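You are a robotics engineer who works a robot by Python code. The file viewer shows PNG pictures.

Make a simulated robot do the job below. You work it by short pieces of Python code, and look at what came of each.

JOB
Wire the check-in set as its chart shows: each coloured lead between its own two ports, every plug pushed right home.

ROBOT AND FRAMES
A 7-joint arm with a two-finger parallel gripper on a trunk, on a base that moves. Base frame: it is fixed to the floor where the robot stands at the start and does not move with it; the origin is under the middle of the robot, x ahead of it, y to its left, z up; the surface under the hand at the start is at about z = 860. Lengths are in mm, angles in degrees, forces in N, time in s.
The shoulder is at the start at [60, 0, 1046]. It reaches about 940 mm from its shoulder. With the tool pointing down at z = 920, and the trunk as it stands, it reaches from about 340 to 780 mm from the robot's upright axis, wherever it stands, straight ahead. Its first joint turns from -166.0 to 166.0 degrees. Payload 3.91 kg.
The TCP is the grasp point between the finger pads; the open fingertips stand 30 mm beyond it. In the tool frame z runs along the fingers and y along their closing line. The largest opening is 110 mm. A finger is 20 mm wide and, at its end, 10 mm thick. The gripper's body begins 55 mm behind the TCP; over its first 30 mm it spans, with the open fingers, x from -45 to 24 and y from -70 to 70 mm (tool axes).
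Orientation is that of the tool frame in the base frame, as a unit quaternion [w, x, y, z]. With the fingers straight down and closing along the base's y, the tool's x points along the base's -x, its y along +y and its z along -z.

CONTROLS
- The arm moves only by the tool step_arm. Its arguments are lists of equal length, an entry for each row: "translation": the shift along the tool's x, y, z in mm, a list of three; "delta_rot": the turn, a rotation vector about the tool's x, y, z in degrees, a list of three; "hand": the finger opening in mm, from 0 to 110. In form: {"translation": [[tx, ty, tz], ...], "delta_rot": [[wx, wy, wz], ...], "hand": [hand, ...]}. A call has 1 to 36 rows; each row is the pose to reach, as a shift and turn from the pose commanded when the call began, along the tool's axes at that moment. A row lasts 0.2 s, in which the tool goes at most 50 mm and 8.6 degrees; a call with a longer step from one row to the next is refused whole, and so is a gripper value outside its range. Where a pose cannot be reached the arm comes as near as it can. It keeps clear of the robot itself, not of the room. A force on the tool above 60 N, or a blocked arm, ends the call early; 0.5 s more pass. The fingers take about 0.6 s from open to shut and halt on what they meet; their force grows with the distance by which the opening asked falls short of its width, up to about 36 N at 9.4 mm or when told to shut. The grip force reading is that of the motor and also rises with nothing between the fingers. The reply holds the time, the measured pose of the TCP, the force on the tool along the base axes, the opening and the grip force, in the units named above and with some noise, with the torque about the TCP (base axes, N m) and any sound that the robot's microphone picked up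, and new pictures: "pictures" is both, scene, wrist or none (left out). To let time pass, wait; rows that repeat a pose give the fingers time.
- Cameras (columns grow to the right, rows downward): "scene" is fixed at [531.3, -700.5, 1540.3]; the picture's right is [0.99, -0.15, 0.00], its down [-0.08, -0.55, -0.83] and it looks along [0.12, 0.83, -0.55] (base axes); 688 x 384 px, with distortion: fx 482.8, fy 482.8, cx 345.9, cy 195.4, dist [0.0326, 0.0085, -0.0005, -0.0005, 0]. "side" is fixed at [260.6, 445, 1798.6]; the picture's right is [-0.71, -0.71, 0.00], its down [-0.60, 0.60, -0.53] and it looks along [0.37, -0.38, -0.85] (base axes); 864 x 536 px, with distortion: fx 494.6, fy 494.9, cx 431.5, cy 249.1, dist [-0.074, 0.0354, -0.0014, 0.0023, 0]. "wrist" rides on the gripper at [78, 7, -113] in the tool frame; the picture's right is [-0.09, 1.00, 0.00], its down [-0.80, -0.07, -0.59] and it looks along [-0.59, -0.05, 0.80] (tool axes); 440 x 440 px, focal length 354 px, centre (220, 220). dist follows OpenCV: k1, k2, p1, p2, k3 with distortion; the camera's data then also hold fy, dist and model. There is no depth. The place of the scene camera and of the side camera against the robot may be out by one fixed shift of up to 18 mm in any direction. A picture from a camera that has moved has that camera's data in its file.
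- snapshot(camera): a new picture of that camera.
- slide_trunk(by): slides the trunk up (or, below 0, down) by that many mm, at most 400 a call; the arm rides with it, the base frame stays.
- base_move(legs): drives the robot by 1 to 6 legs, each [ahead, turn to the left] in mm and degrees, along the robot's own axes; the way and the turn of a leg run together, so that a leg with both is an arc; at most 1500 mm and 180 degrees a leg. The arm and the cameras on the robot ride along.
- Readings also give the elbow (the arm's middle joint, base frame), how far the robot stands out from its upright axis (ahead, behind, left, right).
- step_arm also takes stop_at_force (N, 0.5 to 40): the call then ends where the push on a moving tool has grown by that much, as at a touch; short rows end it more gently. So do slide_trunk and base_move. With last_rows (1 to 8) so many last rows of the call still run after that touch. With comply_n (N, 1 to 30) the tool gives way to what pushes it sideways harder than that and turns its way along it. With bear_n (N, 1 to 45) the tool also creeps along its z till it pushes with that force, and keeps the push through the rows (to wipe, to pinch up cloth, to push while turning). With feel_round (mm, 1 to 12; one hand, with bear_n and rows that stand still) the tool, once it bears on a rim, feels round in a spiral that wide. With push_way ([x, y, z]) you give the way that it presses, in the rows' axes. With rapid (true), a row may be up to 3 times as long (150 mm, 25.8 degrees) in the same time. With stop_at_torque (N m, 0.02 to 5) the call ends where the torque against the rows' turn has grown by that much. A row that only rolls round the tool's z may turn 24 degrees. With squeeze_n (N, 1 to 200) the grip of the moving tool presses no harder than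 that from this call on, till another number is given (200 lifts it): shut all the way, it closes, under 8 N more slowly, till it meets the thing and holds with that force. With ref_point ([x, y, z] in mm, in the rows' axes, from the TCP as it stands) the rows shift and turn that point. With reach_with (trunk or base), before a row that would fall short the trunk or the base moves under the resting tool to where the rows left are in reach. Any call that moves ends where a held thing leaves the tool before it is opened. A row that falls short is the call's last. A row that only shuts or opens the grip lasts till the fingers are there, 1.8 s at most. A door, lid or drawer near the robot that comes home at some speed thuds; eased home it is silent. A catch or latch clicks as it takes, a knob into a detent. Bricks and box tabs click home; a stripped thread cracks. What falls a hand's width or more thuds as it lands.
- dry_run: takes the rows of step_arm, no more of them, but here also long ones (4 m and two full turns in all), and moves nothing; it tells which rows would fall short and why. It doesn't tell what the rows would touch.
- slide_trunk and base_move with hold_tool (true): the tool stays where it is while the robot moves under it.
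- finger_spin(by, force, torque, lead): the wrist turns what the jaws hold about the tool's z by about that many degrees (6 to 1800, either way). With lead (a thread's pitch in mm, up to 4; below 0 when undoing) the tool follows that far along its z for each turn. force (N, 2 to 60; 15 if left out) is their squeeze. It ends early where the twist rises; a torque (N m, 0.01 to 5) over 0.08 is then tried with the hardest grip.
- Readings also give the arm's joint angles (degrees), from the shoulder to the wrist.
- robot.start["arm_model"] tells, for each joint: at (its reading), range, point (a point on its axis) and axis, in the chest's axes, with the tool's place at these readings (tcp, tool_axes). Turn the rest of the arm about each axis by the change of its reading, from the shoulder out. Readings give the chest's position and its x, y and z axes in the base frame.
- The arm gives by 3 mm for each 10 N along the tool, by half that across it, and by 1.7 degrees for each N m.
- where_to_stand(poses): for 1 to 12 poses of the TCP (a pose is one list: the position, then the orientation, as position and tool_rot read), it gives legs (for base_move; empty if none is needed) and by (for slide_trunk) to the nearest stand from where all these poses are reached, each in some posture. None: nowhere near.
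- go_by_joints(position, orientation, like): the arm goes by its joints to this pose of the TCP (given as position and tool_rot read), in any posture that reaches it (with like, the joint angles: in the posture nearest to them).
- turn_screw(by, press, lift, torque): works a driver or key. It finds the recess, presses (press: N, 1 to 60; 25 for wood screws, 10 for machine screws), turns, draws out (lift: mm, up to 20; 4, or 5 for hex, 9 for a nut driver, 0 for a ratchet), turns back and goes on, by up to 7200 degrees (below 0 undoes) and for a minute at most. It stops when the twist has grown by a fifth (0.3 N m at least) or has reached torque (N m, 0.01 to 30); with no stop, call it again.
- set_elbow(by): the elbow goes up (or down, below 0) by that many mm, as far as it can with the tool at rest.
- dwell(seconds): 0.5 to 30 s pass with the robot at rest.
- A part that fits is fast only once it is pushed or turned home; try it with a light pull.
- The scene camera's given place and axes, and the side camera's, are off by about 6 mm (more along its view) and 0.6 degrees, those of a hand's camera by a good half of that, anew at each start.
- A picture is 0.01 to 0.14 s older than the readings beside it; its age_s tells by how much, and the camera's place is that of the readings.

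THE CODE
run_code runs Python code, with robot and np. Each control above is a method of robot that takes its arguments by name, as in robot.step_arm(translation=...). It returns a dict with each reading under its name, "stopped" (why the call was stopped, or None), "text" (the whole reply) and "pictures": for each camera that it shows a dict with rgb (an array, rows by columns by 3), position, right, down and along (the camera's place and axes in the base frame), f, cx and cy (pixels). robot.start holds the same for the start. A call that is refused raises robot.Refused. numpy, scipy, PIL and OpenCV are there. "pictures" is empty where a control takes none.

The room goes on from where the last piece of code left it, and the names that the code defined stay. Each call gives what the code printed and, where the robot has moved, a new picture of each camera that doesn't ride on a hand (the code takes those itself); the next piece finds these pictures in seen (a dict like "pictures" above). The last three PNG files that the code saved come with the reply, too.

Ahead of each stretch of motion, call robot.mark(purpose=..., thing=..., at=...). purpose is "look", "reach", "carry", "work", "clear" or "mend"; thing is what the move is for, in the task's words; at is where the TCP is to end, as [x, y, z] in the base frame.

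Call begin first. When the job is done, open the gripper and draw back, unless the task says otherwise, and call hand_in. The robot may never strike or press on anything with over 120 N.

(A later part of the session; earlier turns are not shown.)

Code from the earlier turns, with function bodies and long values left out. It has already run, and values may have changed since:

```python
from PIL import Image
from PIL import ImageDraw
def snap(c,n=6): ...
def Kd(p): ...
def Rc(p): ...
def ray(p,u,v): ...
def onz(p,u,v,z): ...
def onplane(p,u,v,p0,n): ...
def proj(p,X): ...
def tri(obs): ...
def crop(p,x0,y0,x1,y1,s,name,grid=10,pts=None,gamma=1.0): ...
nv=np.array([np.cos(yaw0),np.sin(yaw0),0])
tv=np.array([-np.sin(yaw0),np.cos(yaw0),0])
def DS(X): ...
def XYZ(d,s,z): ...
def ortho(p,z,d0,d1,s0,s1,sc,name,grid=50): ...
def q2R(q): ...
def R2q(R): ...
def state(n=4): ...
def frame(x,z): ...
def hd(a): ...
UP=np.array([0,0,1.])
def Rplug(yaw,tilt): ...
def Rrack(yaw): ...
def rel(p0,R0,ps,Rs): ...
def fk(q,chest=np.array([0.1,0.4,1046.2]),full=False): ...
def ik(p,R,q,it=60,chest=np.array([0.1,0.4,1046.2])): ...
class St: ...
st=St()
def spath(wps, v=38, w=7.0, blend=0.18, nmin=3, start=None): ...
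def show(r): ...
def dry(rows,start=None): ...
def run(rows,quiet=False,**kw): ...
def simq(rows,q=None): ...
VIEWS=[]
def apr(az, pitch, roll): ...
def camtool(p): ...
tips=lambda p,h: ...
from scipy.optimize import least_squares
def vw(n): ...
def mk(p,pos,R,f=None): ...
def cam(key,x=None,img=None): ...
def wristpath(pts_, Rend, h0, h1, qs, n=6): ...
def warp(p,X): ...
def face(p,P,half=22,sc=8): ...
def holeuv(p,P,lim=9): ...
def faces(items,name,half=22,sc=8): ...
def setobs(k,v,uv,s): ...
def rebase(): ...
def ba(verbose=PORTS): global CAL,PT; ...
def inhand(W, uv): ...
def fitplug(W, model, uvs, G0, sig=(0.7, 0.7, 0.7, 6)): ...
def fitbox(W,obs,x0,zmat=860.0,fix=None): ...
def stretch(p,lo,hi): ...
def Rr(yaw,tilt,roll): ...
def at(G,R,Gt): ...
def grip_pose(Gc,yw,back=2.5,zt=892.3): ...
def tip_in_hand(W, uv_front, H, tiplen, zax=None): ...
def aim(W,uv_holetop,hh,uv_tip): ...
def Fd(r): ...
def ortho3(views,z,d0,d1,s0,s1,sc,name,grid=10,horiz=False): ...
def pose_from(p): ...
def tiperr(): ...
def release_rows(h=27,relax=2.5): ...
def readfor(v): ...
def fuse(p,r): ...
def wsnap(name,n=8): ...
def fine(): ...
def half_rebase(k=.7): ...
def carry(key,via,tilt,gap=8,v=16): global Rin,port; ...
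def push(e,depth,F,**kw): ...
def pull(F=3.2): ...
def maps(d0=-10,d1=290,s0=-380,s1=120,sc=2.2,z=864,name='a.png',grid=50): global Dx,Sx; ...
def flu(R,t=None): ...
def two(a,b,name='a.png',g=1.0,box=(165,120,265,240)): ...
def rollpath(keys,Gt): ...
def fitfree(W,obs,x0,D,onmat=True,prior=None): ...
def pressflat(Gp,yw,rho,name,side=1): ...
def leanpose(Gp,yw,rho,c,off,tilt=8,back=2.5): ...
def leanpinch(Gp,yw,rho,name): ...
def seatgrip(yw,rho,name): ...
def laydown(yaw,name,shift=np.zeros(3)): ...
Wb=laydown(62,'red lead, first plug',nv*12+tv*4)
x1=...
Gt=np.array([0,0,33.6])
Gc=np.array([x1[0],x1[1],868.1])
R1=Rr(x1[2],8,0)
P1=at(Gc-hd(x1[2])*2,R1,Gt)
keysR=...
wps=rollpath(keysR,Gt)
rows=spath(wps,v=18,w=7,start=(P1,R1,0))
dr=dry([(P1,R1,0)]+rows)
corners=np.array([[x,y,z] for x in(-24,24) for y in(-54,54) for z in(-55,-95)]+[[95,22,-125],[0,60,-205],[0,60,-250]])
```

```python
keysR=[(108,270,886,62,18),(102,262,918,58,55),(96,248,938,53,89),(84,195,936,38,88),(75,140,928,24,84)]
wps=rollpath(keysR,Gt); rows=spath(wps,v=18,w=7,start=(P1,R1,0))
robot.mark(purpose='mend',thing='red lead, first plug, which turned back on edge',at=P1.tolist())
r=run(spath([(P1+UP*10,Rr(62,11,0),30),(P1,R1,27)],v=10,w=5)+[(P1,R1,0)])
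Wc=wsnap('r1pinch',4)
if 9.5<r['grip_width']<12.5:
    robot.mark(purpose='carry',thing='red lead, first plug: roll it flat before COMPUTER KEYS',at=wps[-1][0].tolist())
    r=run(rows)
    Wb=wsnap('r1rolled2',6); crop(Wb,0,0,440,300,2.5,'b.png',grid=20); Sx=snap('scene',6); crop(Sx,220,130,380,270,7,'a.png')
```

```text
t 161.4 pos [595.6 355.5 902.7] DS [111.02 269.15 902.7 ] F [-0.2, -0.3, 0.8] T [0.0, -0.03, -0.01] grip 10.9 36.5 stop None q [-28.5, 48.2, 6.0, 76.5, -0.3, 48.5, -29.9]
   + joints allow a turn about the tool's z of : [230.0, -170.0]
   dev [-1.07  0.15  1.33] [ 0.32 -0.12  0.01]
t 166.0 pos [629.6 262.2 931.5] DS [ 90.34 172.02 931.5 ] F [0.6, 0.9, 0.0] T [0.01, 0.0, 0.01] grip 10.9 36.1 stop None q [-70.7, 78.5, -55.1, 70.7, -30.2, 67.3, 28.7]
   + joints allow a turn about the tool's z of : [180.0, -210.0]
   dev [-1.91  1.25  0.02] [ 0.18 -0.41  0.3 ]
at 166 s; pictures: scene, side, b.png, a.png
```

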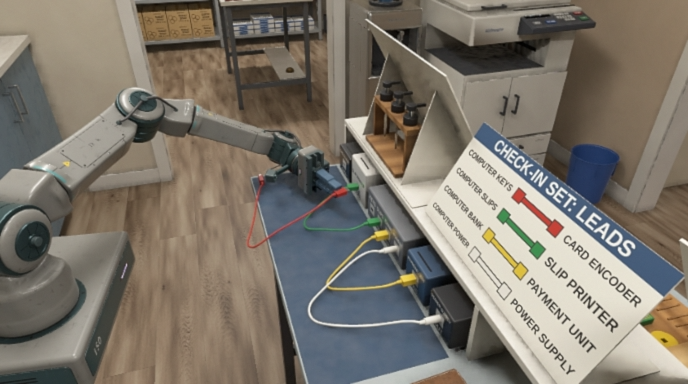

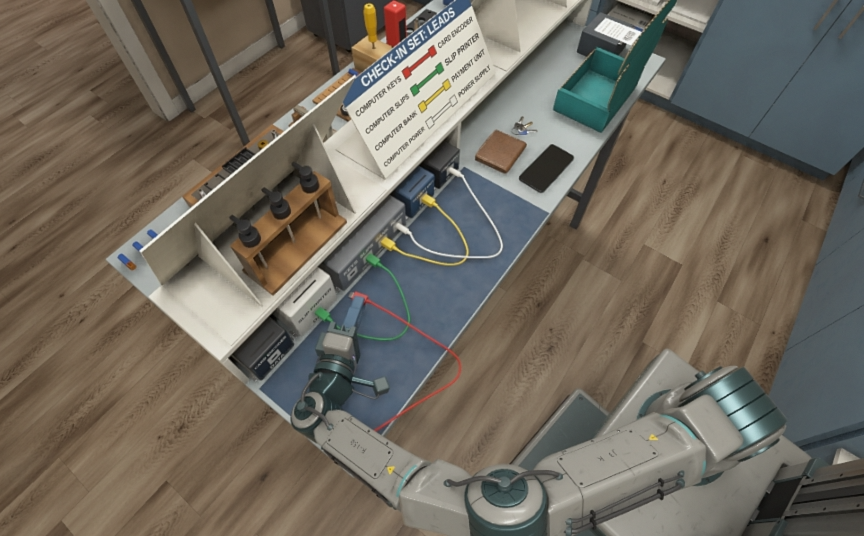

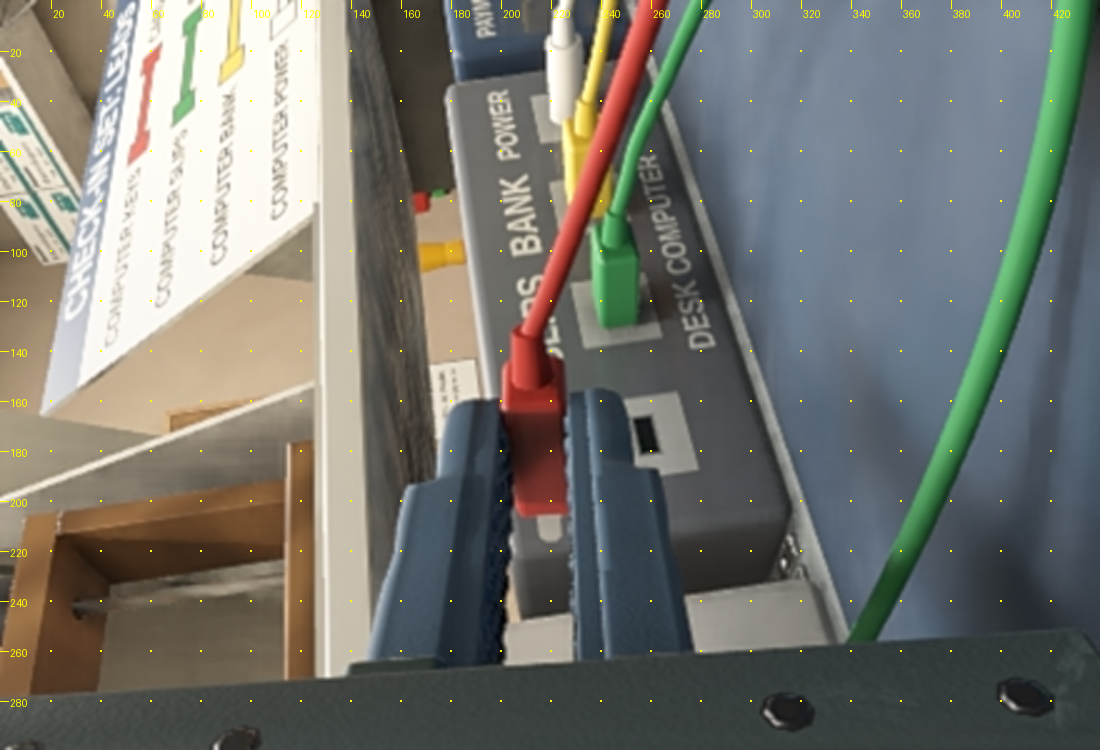

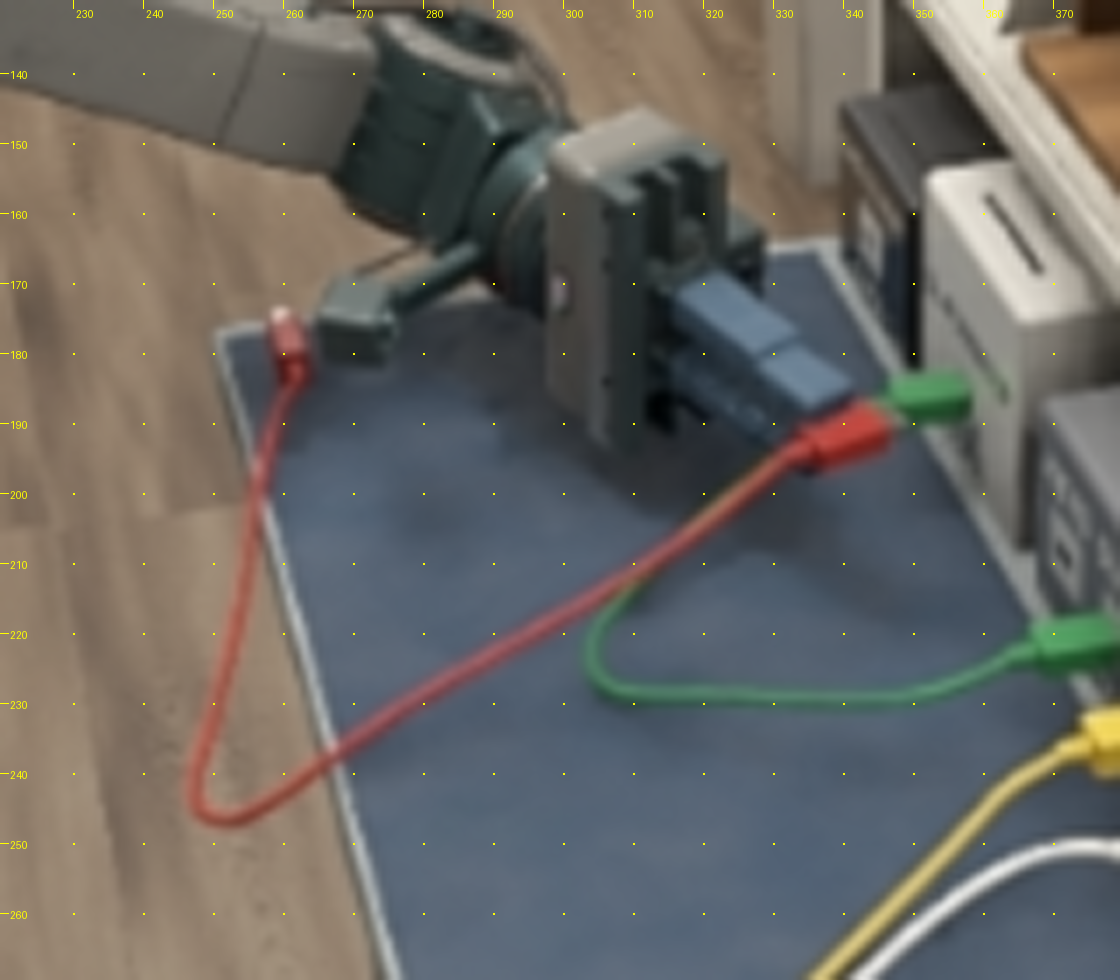

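```python
from scipy.interpolate import splprep, splev
from scipy import ndimage as ndi
SN=cam('S',img=snap('scene',10)); DN=cam('D',img=snap('side',10))
crop(SN,235,160,455,340,6,'a.png'); crop(DN,300,160,520,450,4,'b.png')
ortho(cam('D'),863,0,290,-350,400,2,'c.png',grid=25)
```

```text
at 166 s; pictures: a.png, b.png, c.png
```

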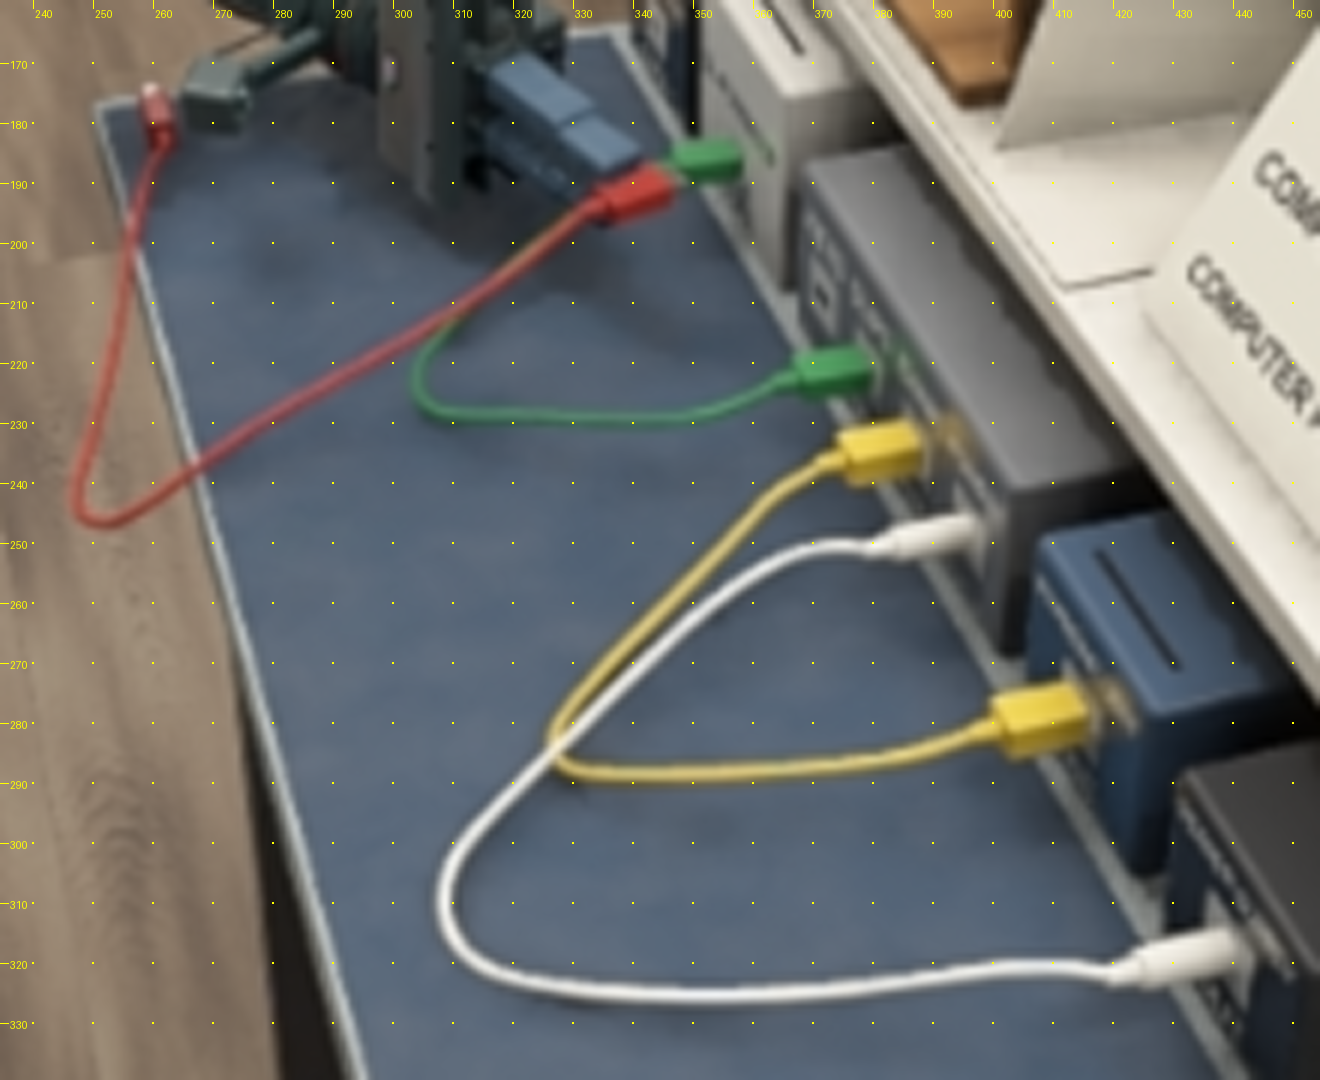

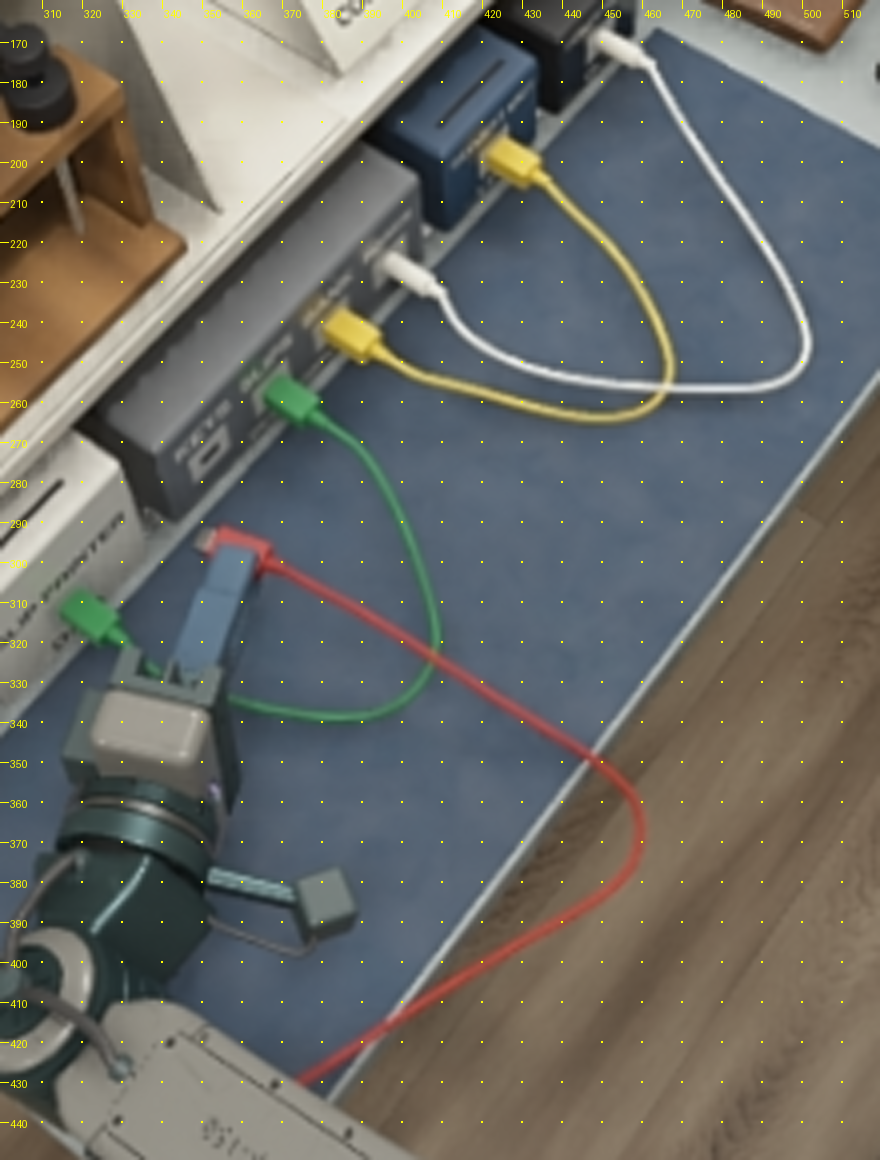

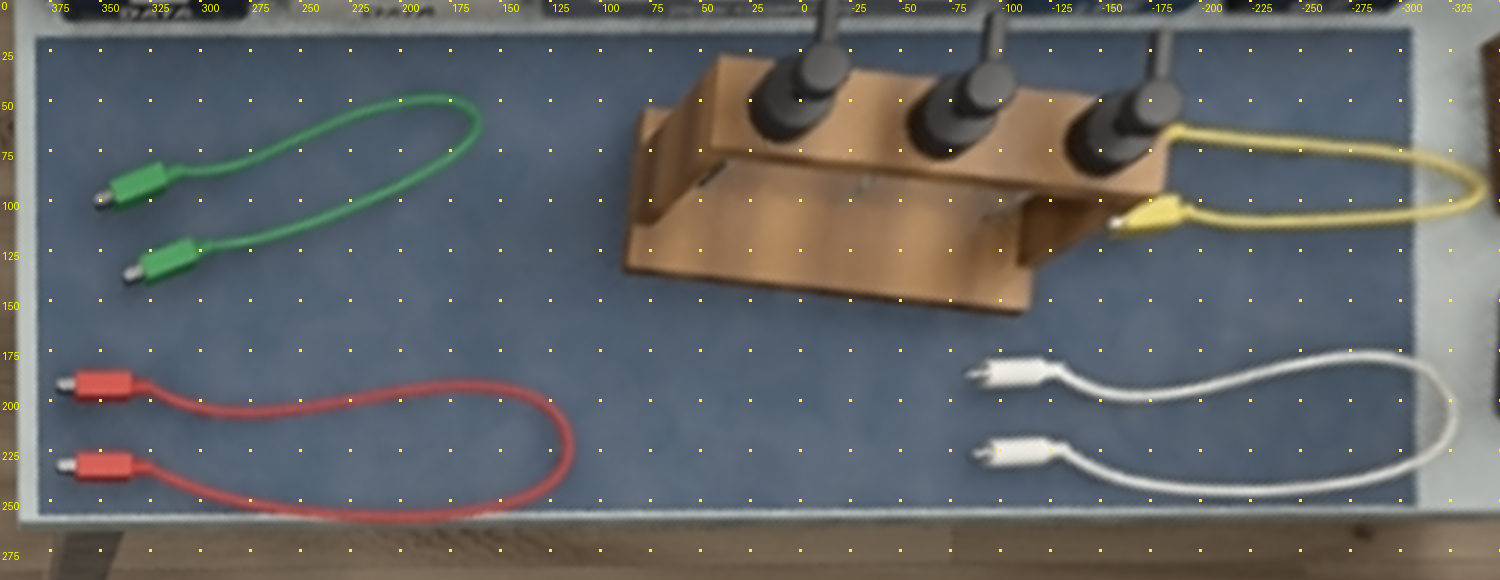

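```python
def trace(p,uvs,col,step=2.5,w=3.5):
    uvs=np.array(uvs,float); tck,u=splprep(uvs.T,s=0,k=min(3,len(uvs)-1)); L=np.sum(np.linalg.norm(np.diff(uvs,axis=0),axis=1))
    uu=np.linspace(0,1,int(L/step)); Pp_=np.array(splev(uu,tck)).T; T=np.array(splev(uu,tck,der=1)).T; T/=np.linalg.norm(T,axis=1)[:,None]; N=T[:,::-1]*[1,-1]
    g=p['rgb']@np.array(col,float); out=[]
    for a,n_ in zip(Pp_,N):
        ts=np.linspace(-w,w,29); q=a+ts[:,None]*n_; v=ndi.map_coordinates(g,[q[:,1],q[:,0]],order=1); v=np.clip(v-(v.min()+.5*(v.max()-v.min())),0,None)
        out.append(a+n_*(v@ts)/v.sum())
    return np.array(out)
CR,CG,CY,CW=[1,-.3,-.6],[-.2,1,-.7],[.7,.5,-.8],[.5,.4,.1]
def d2poly(q,poly):
    a=poly[:-1];b=poly[1:];ab=b-a; t=(((q[:,None]-a)*ab).sum(2)/(ab*ab).sum(1)).clip(0,1); df=q[:,None]-(a+t[...,None]*ab); D=np.linalg.norm(df,axis=2); i=D.argmin(1); k=np.arange(len(q))
    return D[k,i]*np.sign(ab[i,0]*df[k,i,1]-ab[i,1]*df[k,i,0])
def recon(tr,A,B,n=17):
    c0,t0=tr[0]; X=np.array([onz(c0,*uv,(A[2]+B[2])/2) for uv in t0]); X=np.r_[[A],X[2:-2],[B]]; c=np.r_[0,np.cumsum(np.linalg.norm(np.diff(X,axis=0),axis=1))]
    X=np.array([np.interp(np.linspace(0,c[-1],n),c,X[:,i]) for i in range(3)]).T
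    from scipy.interpolate import CubicSpline
    def res(x):
        Y=np.r_[[A],x.reshape(-1,3),[B]]; Z=CubicSpline(np.arange(n),Y)(np.linspace(0,n-1,4*n)); L=np.linalg.norm(np.diff(Y,axis=0),axis=1)
        return np.concatenate([d2poly(t,proj(c_,Z)) for c_,t in tr]+[(L-L.mean())*.5,np.diff(Y,3,axis=0).ravel()*.05])
    s=least_squares(res,X[1:-1].ravel(),loss='soft_l1'); Y=np.r_[[A],s.x.reshape(-1,3),[B]]
    print('len',np.linalg.norm(np.diff(Y,axis=0),axis=1).sum(),'rms',np.sqrt(np.mean(s.fun**2))); Q=np.array([DS(y) for y in Y])-[0,0,860]; print(Q.T.round(0)); return Q
cS,cD,cW=cam('S'),cam('D'),cam('start')
Y0=recon([(cW,trace(cW,[(231,201.5),(200,205),(160,208.5),(145,208),(140,205),(148,198.5),(175,189),(205,181),(223,180)],CY)),(cS,trace(cS,[(392,311),(400,330),(410,355),(413.5,367),(409,372),(397,363),(383,343),(375,327),(372.5,317)],CY))],XYZ(67.7,-186,868),XYZ(107.4,-190.5,868))
G0=recon([(cD,trace(cD,[(310,380),(319,368),(325,351),(332,331),(342,318),(350,315),(354,322),(350,345),(342,366),(331,384)],CG)),(cS,trace(cS,[(318,180),(322,185),(327,189)],CG)),(cS,trace(cS,[(306,185),(313,191),(326,196.5)],CG))],XYZ(87.3,309.5,868),XYZ(124.6,295,868))
Rd0=recon([(cD,trace(cD,[(347,422),(362,413),(374,398),(386,377),(400,354),(416,342.5),(429,344.5),(433.5,355),(427,375),(408,400),(385,423),(364,435.5)],CR)),(cS,trace(cS,[(275.7,184),(276,192),(283,205),(290,217),(289,227),(279,231),(267,227),(260.5,215),(258.3,200)],CR))],XYZ(195.2,325.3,868),XYZ(235,325.3,868))
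bootA=Wb['tp']+Wb['tR'].apply(Gt)-hd(24)*22
Rn=recon([(DN,trace(DN,[(370,301),(400,319),(430,338),(452,352),(459.5,365),(455,380),(435,392),(400,413),(375,429.5)],CR)),(SN,trace(SN,[(331,194.5),(318,205),(300,217),(275,231.5),(256,245),(250,246.7),(247,243),(250.5,228),(255,206),(258.5,192),(261,185)],CR))],bootA,XYZ(233,325.3,868))
Yn=recon([(DN,trace(DN,[(437,206),(450,219),(462,236),(467,252),(461,262),(448,264),(425,259),(404,253.5),(396,248.5)],CY)),(SN,trace(SN,[(396,281.5),(380,286),(350,288),(334,288.3),(327.5,285.5),(328,278),(345,260),(362,243),(371,236.5)],CY))],XYZ(46,-147.7,895.7),XYZ(47,-2.6,895.7))
Gn=recon([(DN,trace(DN,[(380,264.5),(390,272),(400,290),(408.5,315),(404,332),(388,338.3),(370,337),(358,334)],CG)),(SN,trace(SN,[(363,223),(352,228),(335,229),(312,228.5),(305,226),(304,220),(308,214)],CG))],XYZ(47.5,47.4,895.7),XYZ(49,202.3,895.7))
```

```text
len 303.0302048523425 rms 0.10417324027030055
[[  68.   71.   73.   73.   73.   74.   76.   81.   94.  107.  114.  116.  115.  114.  113.  111.  107.]
 [-186. -204. -223. -242. -261. -280. -299. -317. -326. -318. -301. -282. -264. -246. -228. -209. -191.]
 [   8.   11.   10.    7.    5.    3.    2.    5.   14.   24.   29.   26.   20.   14.    9.    7.    8.]]
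len 330.96805845644656 rms 0.12055349519597444
[[ 87.  85.  78.  68.  58.  49.  44.  45.  56.  72.  86.  97. 105. 112. 118. 122. 125.]
 [310. 289. 270. 252. 235. 217. 197. 178. 166. 167. 180. 197. 216. 235. 255. 275. 295.]
 [  8.   6.   2.  -3. -10. -15. -14.  -7.   6.  19.  26.  26.  22.  19.  15.  11.   8.]]
len 452.5791848456979 rms 0.20623186012554617
[[195. 205. 206. 203. 198. 194. 193. 200. 224. 246. 255. 259. 260. 257. 253. 246. 235.]
 [325. 299. 270. 242. 214. 186. 158. 130. 116. 132. 159. 187. 216. 244. 272. 299. 325.]
 [  8.   6.   3.   2.   2.   2.   2.   3.   5.   6.   5.   6.   8.   7.   5.   5.   8.]]
len 573.2144115890662 rms 0.6270736614499862
[[ 97.  63.  98. 130. 163. 198. 232. 265. 298. 299. 302. 292. 280. 270. 261. 250. 233.]
 [135. 136. 133. 124. 118. 112. 107. 101. 105. 115. 132. 162. 195. 227. 260. 294. 325.]
 [ 68.  75.  66.  51.  38.  26.  14.  -1. -13.  20. -11. -24. -16.  -5.   5.   9.   8.]]
len 427.83179573060613 rms 0.36597352149001644
[[  46.   72.   98.  123.  149.  173.  160.  145.  163.  180.  176.  161.  139.  116.   93.   71.   47.]
 [-148. -144. -138. -129. -121. -116. -110. -100.  -83.  -70.  -62.  -57.  -49.  -37.  -24.  -12.   -3.]
 [  36.   29.   27.   23.   22.   31.   54.   73.   80.   66.   40.   19.    7.   11.   20.   27.   36.]]
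len 383.9739311151239 rms 0.37415410561875356
[[ 47.  71.  93. 114. 134. 154. 172. 161. 173. 184. 180. 163. 142. 120.  97.  73.  49.]
 [ 47.  47.  54.  66.  79.  91.  98. 102. 114. 135. 158. 174. 184. 192. 198. 201. 202.]
 [ 36.  29.  24.  21.  18.  14.  27.  47.  64.  68.  63.  58.  52.  47.  42.  38.  36.]]
at 166 s; pictures: none, as the robot has not moved
```

```python
from scipy.interpolate import CubicSpline
def recon2(tr,A,B,zinit,n=13,floor=True):
    c0,t0=tr[0]; zz=np.interp(np.linspace(0,1,len(t0)),np.linspace(0,1,len(zinit)),zinit)+860
    X=np.array([onz(c0,*uv,z) for uv,z in zip(t0,zz)]); X=np.r_[[A],X[2:-2],[B]]; c=np.r_[0,np.cumsum(np.linalg.norm(np.diff(X,axis=0),axis=1))]
    X=np.array([np.interp(np.linspace(0,c[-1],n),c,X[:,i]) for i in range(3)]).T
    def res(x):
        Y=np.r_[[A],x.reshape(-1,3),[B]]; Z=CubicSpline(np.arange(n),Y)(np.linspace(0,n-1,5*n)); L=np.linalg.norm(np.diff(Y,axis=0),axis=1)
        return np.concatenate([d2poly(t,proj(c_,Z)) for c_,t in tr]+[(L-L.mean())*.5,np.diff(Y,3,axis=0).ravel()*.08,np.diff(Y[:,2],2)*.15,np.minimum(Y[:,2]-862,0)*floor,(Y-X).ravel()*.02])
    s=least_squares(res,X[1:-1].ravel()); Y=np.r_[[A],s.x.reshape(-1,3),[B]]
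    print('len',np.linalg.norm(np.diff(Y,axis=0),axis=1).sum(),'rms',np.sqrt(np.mean(s.fun**2))); Q=np.array([DS(y) for y in Y])-[0,0,860]; print(Q.T.round(0)); return Q
Rn=recon2([(DN,trace(DN,[(372,302),(400,319),(430,338),(452,352),(459.5,365),(455,380),(435,392),(400,413),(375,429.5)],CR)),(SN,trace(SN,[(329,196),(318,205),(300,217),(275,231.5),(256,245),(250,246.7),(247,243),(250.5,228),(255,206),(258.5,192),(260.5,187)],CR))],bootA,XYZ(233,325.3,868),[65,20,-20,-10,5],17,False)
Yn=recon2([(DN,trace(DN,[(438,207),(450,219),(462,236),(467,252),(461,262),(448,264),(425,259),(404,253.5),(397,249.2)],CY)),(SN,trace(SN,[(395,281.8),(380,286),(350,288),(336,288.3)],CY)),(SN,trace(SN,[(328,278),(336,269),(345,260),(362,243),(370,237)],CY,w=2.2))],XYZ(46,-147.7,895.7),XYZ(47,-2.6,895.7),[34,15,3,15,34])
Gn=recon2([(DN,trace(DN,[(381,265),(390,272),(400,290),(408.5,315),(404,332),(388,338.3),(370,337),(358,334)],CG)),(SN,trace(SN,[(362,223.5),(352,228),(335,229),(312,228.5),(305,226),(304,220),(307,215)],CG))],XYZ(47.5,47.4,895.7),XYZ(49,202.3,895.7),[34,18,5,3,10])
Wn=recon2([(DN,trace(DN,[(464,180),(476,201),(493,227),(501.5,244),(498,253),(485,256.5),(450,255.5),(428,251),(415,243),(411,236)],CW)),(SN,trace(SN,[(417,321.7),(405,321),(370,324.5),(335,324.5),(315,321),(308.5,310),(313,297),(325,285)],CW)),(SN,trace(SN,[(345,267),(355,258.5),(367,251.5),(377,250.5)],CW,w=2.2))],XYZ(45.5,-252.5,895.7),XYZ(47,-52.4,895.7),[34,15,3,15,34],17)
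import importlib; print([m for m in ('numba','jax','torch') if importlib.util.find_spec(m)])
```

```text
len 454.58491864070095 rms 0.2052583543981754
[[ 97. 121. 147. 173. 200. 227. 253. 278. 298. 299. 290. 280. 272. 264. 256. 247. 233.]
 [135. 127. 121. 116. 112. 108. 103. 101. 114. 142. 169. 195. 221. 247. 274. 301. 325.]
 [ 68.  55.  44.  34.  25.  16.   6.  -8. -21. -25. -22. -16.  -8.   1.   6.   9.   8.]]
len 302.6471030444004 rms 0.20124723379890566
[[  46.   70.   95.  119.  141.  161.  167.  153.  133.  112.   91.   70.   47.]
 [-148. -145. -139. -131. -120. -105.  -83.  -62.  -47.  -35.  -23.  -11.   -3.]
 [  36.   29.   27.   24.   19.   12.    5.    3.    6.   13.   21.   28.   36.]]
len 310.81375349241495 rms 0.1628752440716877
[[ 47.  72.  96. 119. 140. 159. 167. 159. 140. 118.  96.  73.  49.]
 [ 47.  47.  56.  69.  83.  99. 123. 147. 165. 179. 190. 198. 202.]
 [ 36.  29.  24.  21.  16.  10.   5.   3.   5.  10.  17.  26.  36.]]
len 427.2039467956353 rms 0.1652982030548145
[[  46.   69.   93.  117.  141.  166.  189.  210.  218.  206.  186.  164.  143.  120.   97.   71.   47.]
 [-252. -239. -230. -220. -211. -199. -186. -170. -145. -122. -104.  -88.  -73.  -59.  -48.  -43.  -52.]
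 [  36.   32.   25.   18.   14.   10.    6.    4.    5.    8.    9.   11.   13.   18.   24.   31.   36.]]
[]
at 166 s; pictures: none, as the robot has not moved
```

```python
Sx=cam('S',img=snap('scene',6));Dx=cam('D',img=snap('side',6))
Wc=snap('wrist',6)
crop(Sx,0,0,688,384,2,'a.png',grid=0); crop(Dx,0,0,864,536,1.7,'b.png',grid=0); crop(Wc,0,0,440,440,2.2,'c.png',grid=0)
```

```text
at 166 s; pictures: a.png, b.png, c.png
```

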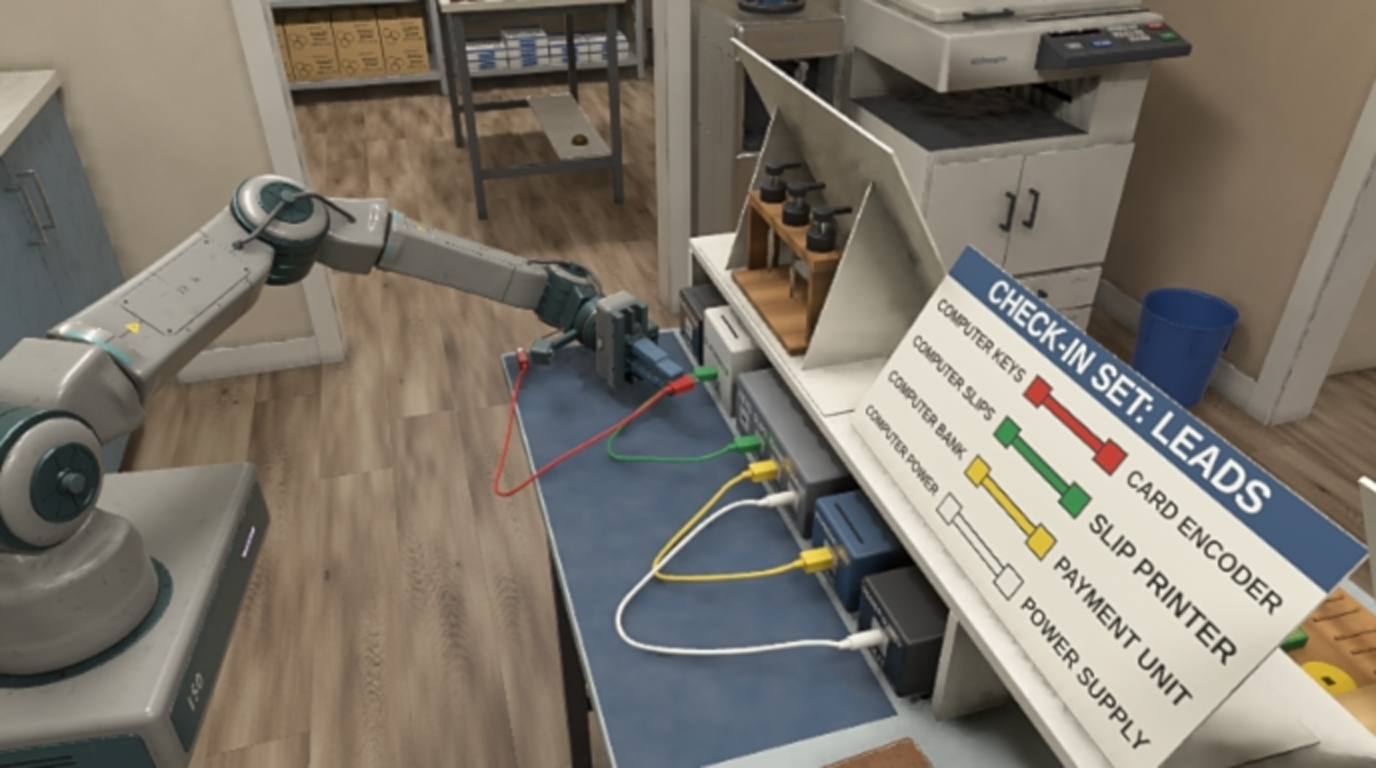

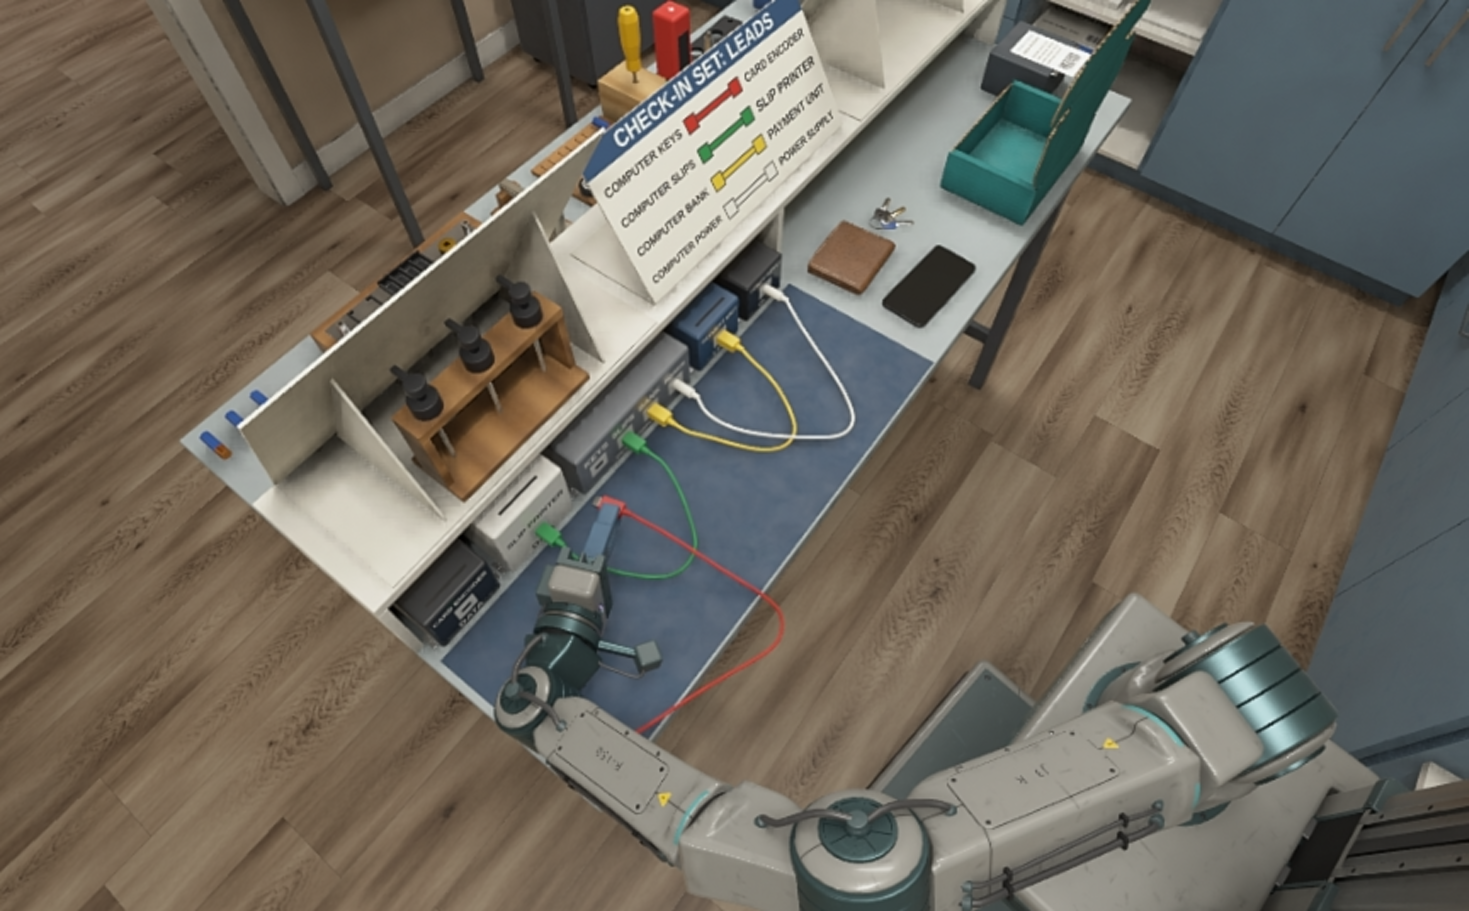

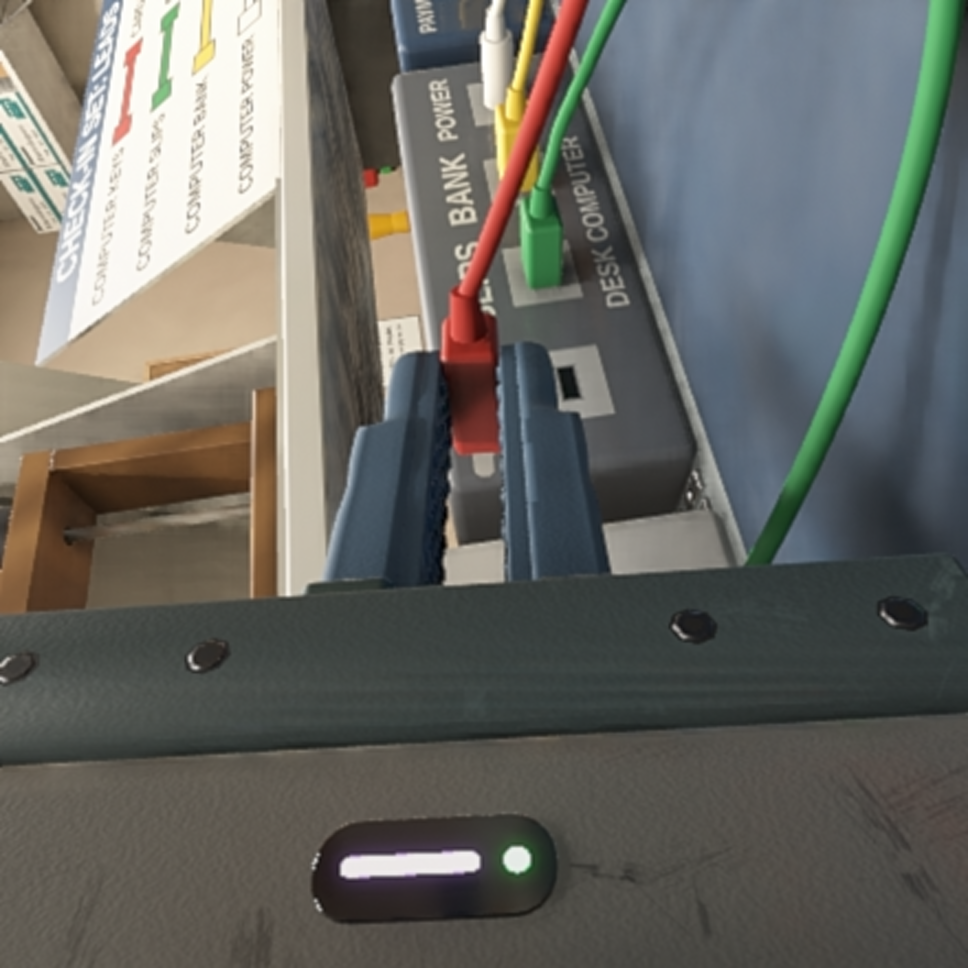

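```python
np.set_printoptions(precision=1,suppress=True,linewidth=170)
im=Image.new('RGB',(1600,760),'white'); dr=ImageDraw.Draw(im)
def pp(a): return [(800-2*x[1],40+2*x[0]) for x in a]
for a,c in [(Y0,(200,200,0)),(G0,(0,160,0)),(Rd0,(220,0,0))]:
    dr.line(pp(a),fill=c,width=4)
for a,c in [(Yn,(230,230,120)),(Gn,(120,220,120)),(Wn,(180,180,180)),(Rn,(250,150,150))]:
    dr.line(pp(a),fill=c,width=2)
dr.line(pp([(259,-380),(259,392),(0,392)]),fill='black')
im.save('a.png')
for n in ['Y0','G0','Rd0','Yn','Gn','Wn','Rn']:
    a=np.array(globals()[n]); print(n,a.shape); 
    L=np.r_[0,np.cumsum(np.linalg.norm(np.diff(a,axis=0),axis=1))]
    u=np.linspace(0,L[-1],17); b=np.array([np.interp(u,L,a[:,i]) for i in range(3)]).T
    t=np.diff(b,axis=0); print(' L',L[-1]); print(b.T); print(' head',np.degrees(np.unwrap(np.arctan2(t[:,1],t[:,0])))); print(' slope',np.degrees(np.arctan2(t[:,2],np.hypot(t[:,0],t[:,1]))))
print([v['name'] for v in VIEWS])
s0=robot.start['pictures']; print(s0.keys())
crop(s0['side'],230,150,570,440,4.5,'b.png',grid=0)
```

```text
Y0 (17, 3)
 L 303.0302048523424
[[  67.7   71.1   72.6   73.    73.4   74.1   75.8   81.    93.9  107.4  114.1  116.   115.3  114.   112.8  111.1  107.4]
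 [-186.  -204.4 -223.2 -242.  -260.8 -279.7 -298.5 -316.6 -326.4 -317.7 -300.6 -281.9 -263.9 -246.1 -227.8 -209.1 -190.5]
 [   8.    10.8    9.5    7.1    4.8    3.2    2.2    4.7   14.3   24.2   28.6   26.1   20.3   14.     9.     7.3    8. ]]
 head [-79.5 -85.3 -88.9 -88.8 -87.8 -84.7 -74.1 -37.3  32.5  68.7  84.1  92.4  94.2  93.7  95.3 101.1]
 slope [  8.5  -3.9  -7.3  -6.9  -4.8  -3.2   7.7  30.6  31.7  13.5  -7.6 -17.9 -19.3 -15.2  -5.4   2.2]
G0 (17, 3)
 L 330.9680584564466
[[ 87.3  84.9  77.7  68.   58.2  49.4  44.2  45.4  55.9  72.   86.5  97.2 105.2 112.  118.  122.4 124.6]
 [309.5 289.1 270.  252.4 235.5 217.5 197.5 178.3 166.2 166.9 179.8 197.5 216.2 235.4 254.8 274.7 295. ]
 [  8.    5.5   2.4  -2.7  -9.5 -14.5 -14.4  -6.8   6.3  19.2  26.2  26.   22.5  18.5  14.6  11.2   8. ]]
 head [ -96.7 -110.8 -118.9 -119.8 -116.2 -104.6  -86.5  -49.1    2.5   41.7   58.8   66.8   70.4   72.8   77.5   83.9]
 slope [ -6.9  -8.6 -14.3 -19.2 -14.1   0.4  21.5  39.1  38.7  19.8  -0.4  -9.9 -11.  -10.9  -9.4  -9. ]
Rd0 (17, 3)
 L 452.579184845698
[[195.2 204.9 206.1 202.8 198.1 193.8 193.2 200.2 223.9 246.5 255.4 259.2 259.5 257.4 252.9 245.8 235. ]
 [325.3 298.8 270.7 242.6 214.7 186.8 158.5 131.1 116.3 132.8 159.7 187.7 215.9 244.  271.9 299.3 325.3]
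 [  8.    6.    3.5   2.1   1.7   2.    2.4   2.5   4.8   6.3   4.8   5.9   8.    7.1   5.3   5.3   8. ]]
 head [-69.9 -87.5 -96.7 -99.6 -98.8 -91.2 -75.8 -32.   36.1  71.7  82.2  89.4  94.3  99.1 104.5 112.6]
 slope [-4.1 -5.1 -2.7 -0.7  0.6  0.8  0.2  4.7  3.  -3.   2.2  4.3 -1.9 -3.5 -0.   5.4]
Yn (13, 3)
 L 302.6471030444005
[[  46.    64.1   82.4  100.6  118.3  134.9  150.3  162.1  166.6  156.2  142.7  127.4  111.6   95.8   80.    63.8   47. ]
 [-147.7 -145.4 -141.9 -137.2 -131.  -122.8 -112.8 -100.1  -82.5  -66.7  -54.1  -43.6  -34.5  -25.7  -17.    -9.    -2.6]
 [  35.7   30.9   28.    26.    23.6   19.9   15.4   10.4    5.     3.3    4.7    8.1   13.    18.7   24.3   29.9   35.7]]
 head [  7.4  10.7  14.5  19.1  26.5  32.9  47.2  75.8 123.3 136.9 145.4 150.2 151.  150.9 153.7 159.2]
 slope [-14.8  -8.7  -6.1  -7.3 -11.2 -13.8 -16.3 -16.3  -5.1   4.1  10.5  15.   17.4  17.2  17.4  17.8]
Gn (13, 3)
 L 310.81375349241506
[[ 47.5  66.2  84.3 101.9 118.6 134.6 149.5 161.  166.6 160.4 148.8 134.  118.  101.4  84.2  66.8  49. ]
 [ 47.4  47.1  51.4  59.1  68.5  79.1  90.8 104.9 123.1 141.5 156.3 168.5 178.9 187.4 194.2 199.1 202.3]
 [ 35.7  30.4  26.3  23.2  20.7  17.3  13.    8.6   4.7   3.5   4.3   6.7  10.4  15.7  21.7  28.5  35.7]]
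 head [ -1.   13.6  23.6  29.4  33.5  38.2  50.7  73.  108.6 128.1 140.4 147.1 152.8 158.5 164.2 169.9]
 slope [-15.8 -12.4  -9.4  -7.4 -10.  -12.7 -13.7 -11.5  -3.6   2.5   7.2  11.   15.6  18.3  20.3  21.8]
Wn (17, 3)
 L 427.20394679563526
[[  45.5   68.4   92.3  116.4  140.8  164.9  188.   208.8  217.7  206.1  185.8  164.5  142.7  120.4   96.8   71.6   47. ]
 [-252.5 -239.2 -229.8 -220.4 -210.7 -199.8 -186.8 -170.3 -145.3 -121.5 -104.4  -88.3  -73.1  -59.1  -48.1  -43.2  -52.4]
 [  35.7   32.3   25.    18.4   13.6    9.9    6.4    3.9    4.8    7.6    9.3   10.8   13.5   17.8   23.9   31.1   35.7]]
 head [ 30.   21.7  21.1  21.8  24.4  29.3  38.4  70.3 116.  139.9 143.  145.  147.9 155.1 168.8 200.6]
 slope [ -7.4 -15.8 -14.3 -10.4  -8.   -7.5  -5.4   2.1   6.    3.7   3.2   5.7   9.4  13.2  15.6   9.9]
Rn (17, 3)
 L 454.58491864070095
[[ 97.  121.  146.5 172.8 199.5 226.1 252.1 276.9 297.5 299.1 289.8 280.2 271.5 264.4 256.3 247.  233. ]
 [135.1 126.8 120.7 116.1 112.2 107.7 102.9 100.6 114.5 142.5 169.2 195.2 221.  247.2 273.8 300.6 325.3]
 [ 67.6  55.   44.   34.3  25.5  16.6   6.1  -7.5 -20.6 -24.7 -22.  -15.7  -7.5   1.    6.4   8.7   8. ]]
 head [-19.  -13.6  -9.8  -8.2  -9.6 -10.4  -5.4  34.   86.9 109.2 110.1 108.8 105.2 106.9 109.1 119.5]
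 slope [-26.4 -22.8 -20.  -18.1 -18.1 -21.7 -28.7 -27.8  -8.2   5.3  12.9  16.8  17.4  11.1   4.5  -1.4]
['start', 'rackpre', 'rackgrip', 'racklift', 'rackshelf', 'y1pre', 'y1touch', 'y1hold', 'y1ins', 'y1down', 'y1tip', 'y1tip', 'y1pinch', 'y1rolled', 'y1laid', 'y1open2', 'y1hold2', 'y1ins2', 'y1push', 'y1push', 'y1pull', 'y2pre', 'y2hold', 'ins_bank', 'push', 'w1pre', 'w1open', 'w1hold', 'w1open', 'w1hold', 'ins_psu', 'push', 'pull', 'w2pre', 'w2hold', 'ins_power', 'push', 'pull', 'g1pre', 'g1pinch', 'g1rolled', 'laid_green lead, first plug', 'flat_green lead, first plug', 'lp_open', 'lp_hold', 'hold', 'ins_slips', 'push', 'pull', 'g2pre', 'g2hold', 'ins_printer', 'push', 'pull', 'r1pre', 'r1rolled', 'laid_red lead, first plug', 'r1pinch', 'r1rolled2']
dict_keys(['scene', 'wrist', 'side'])
at 166 s; pictures: a.png, b.png
```

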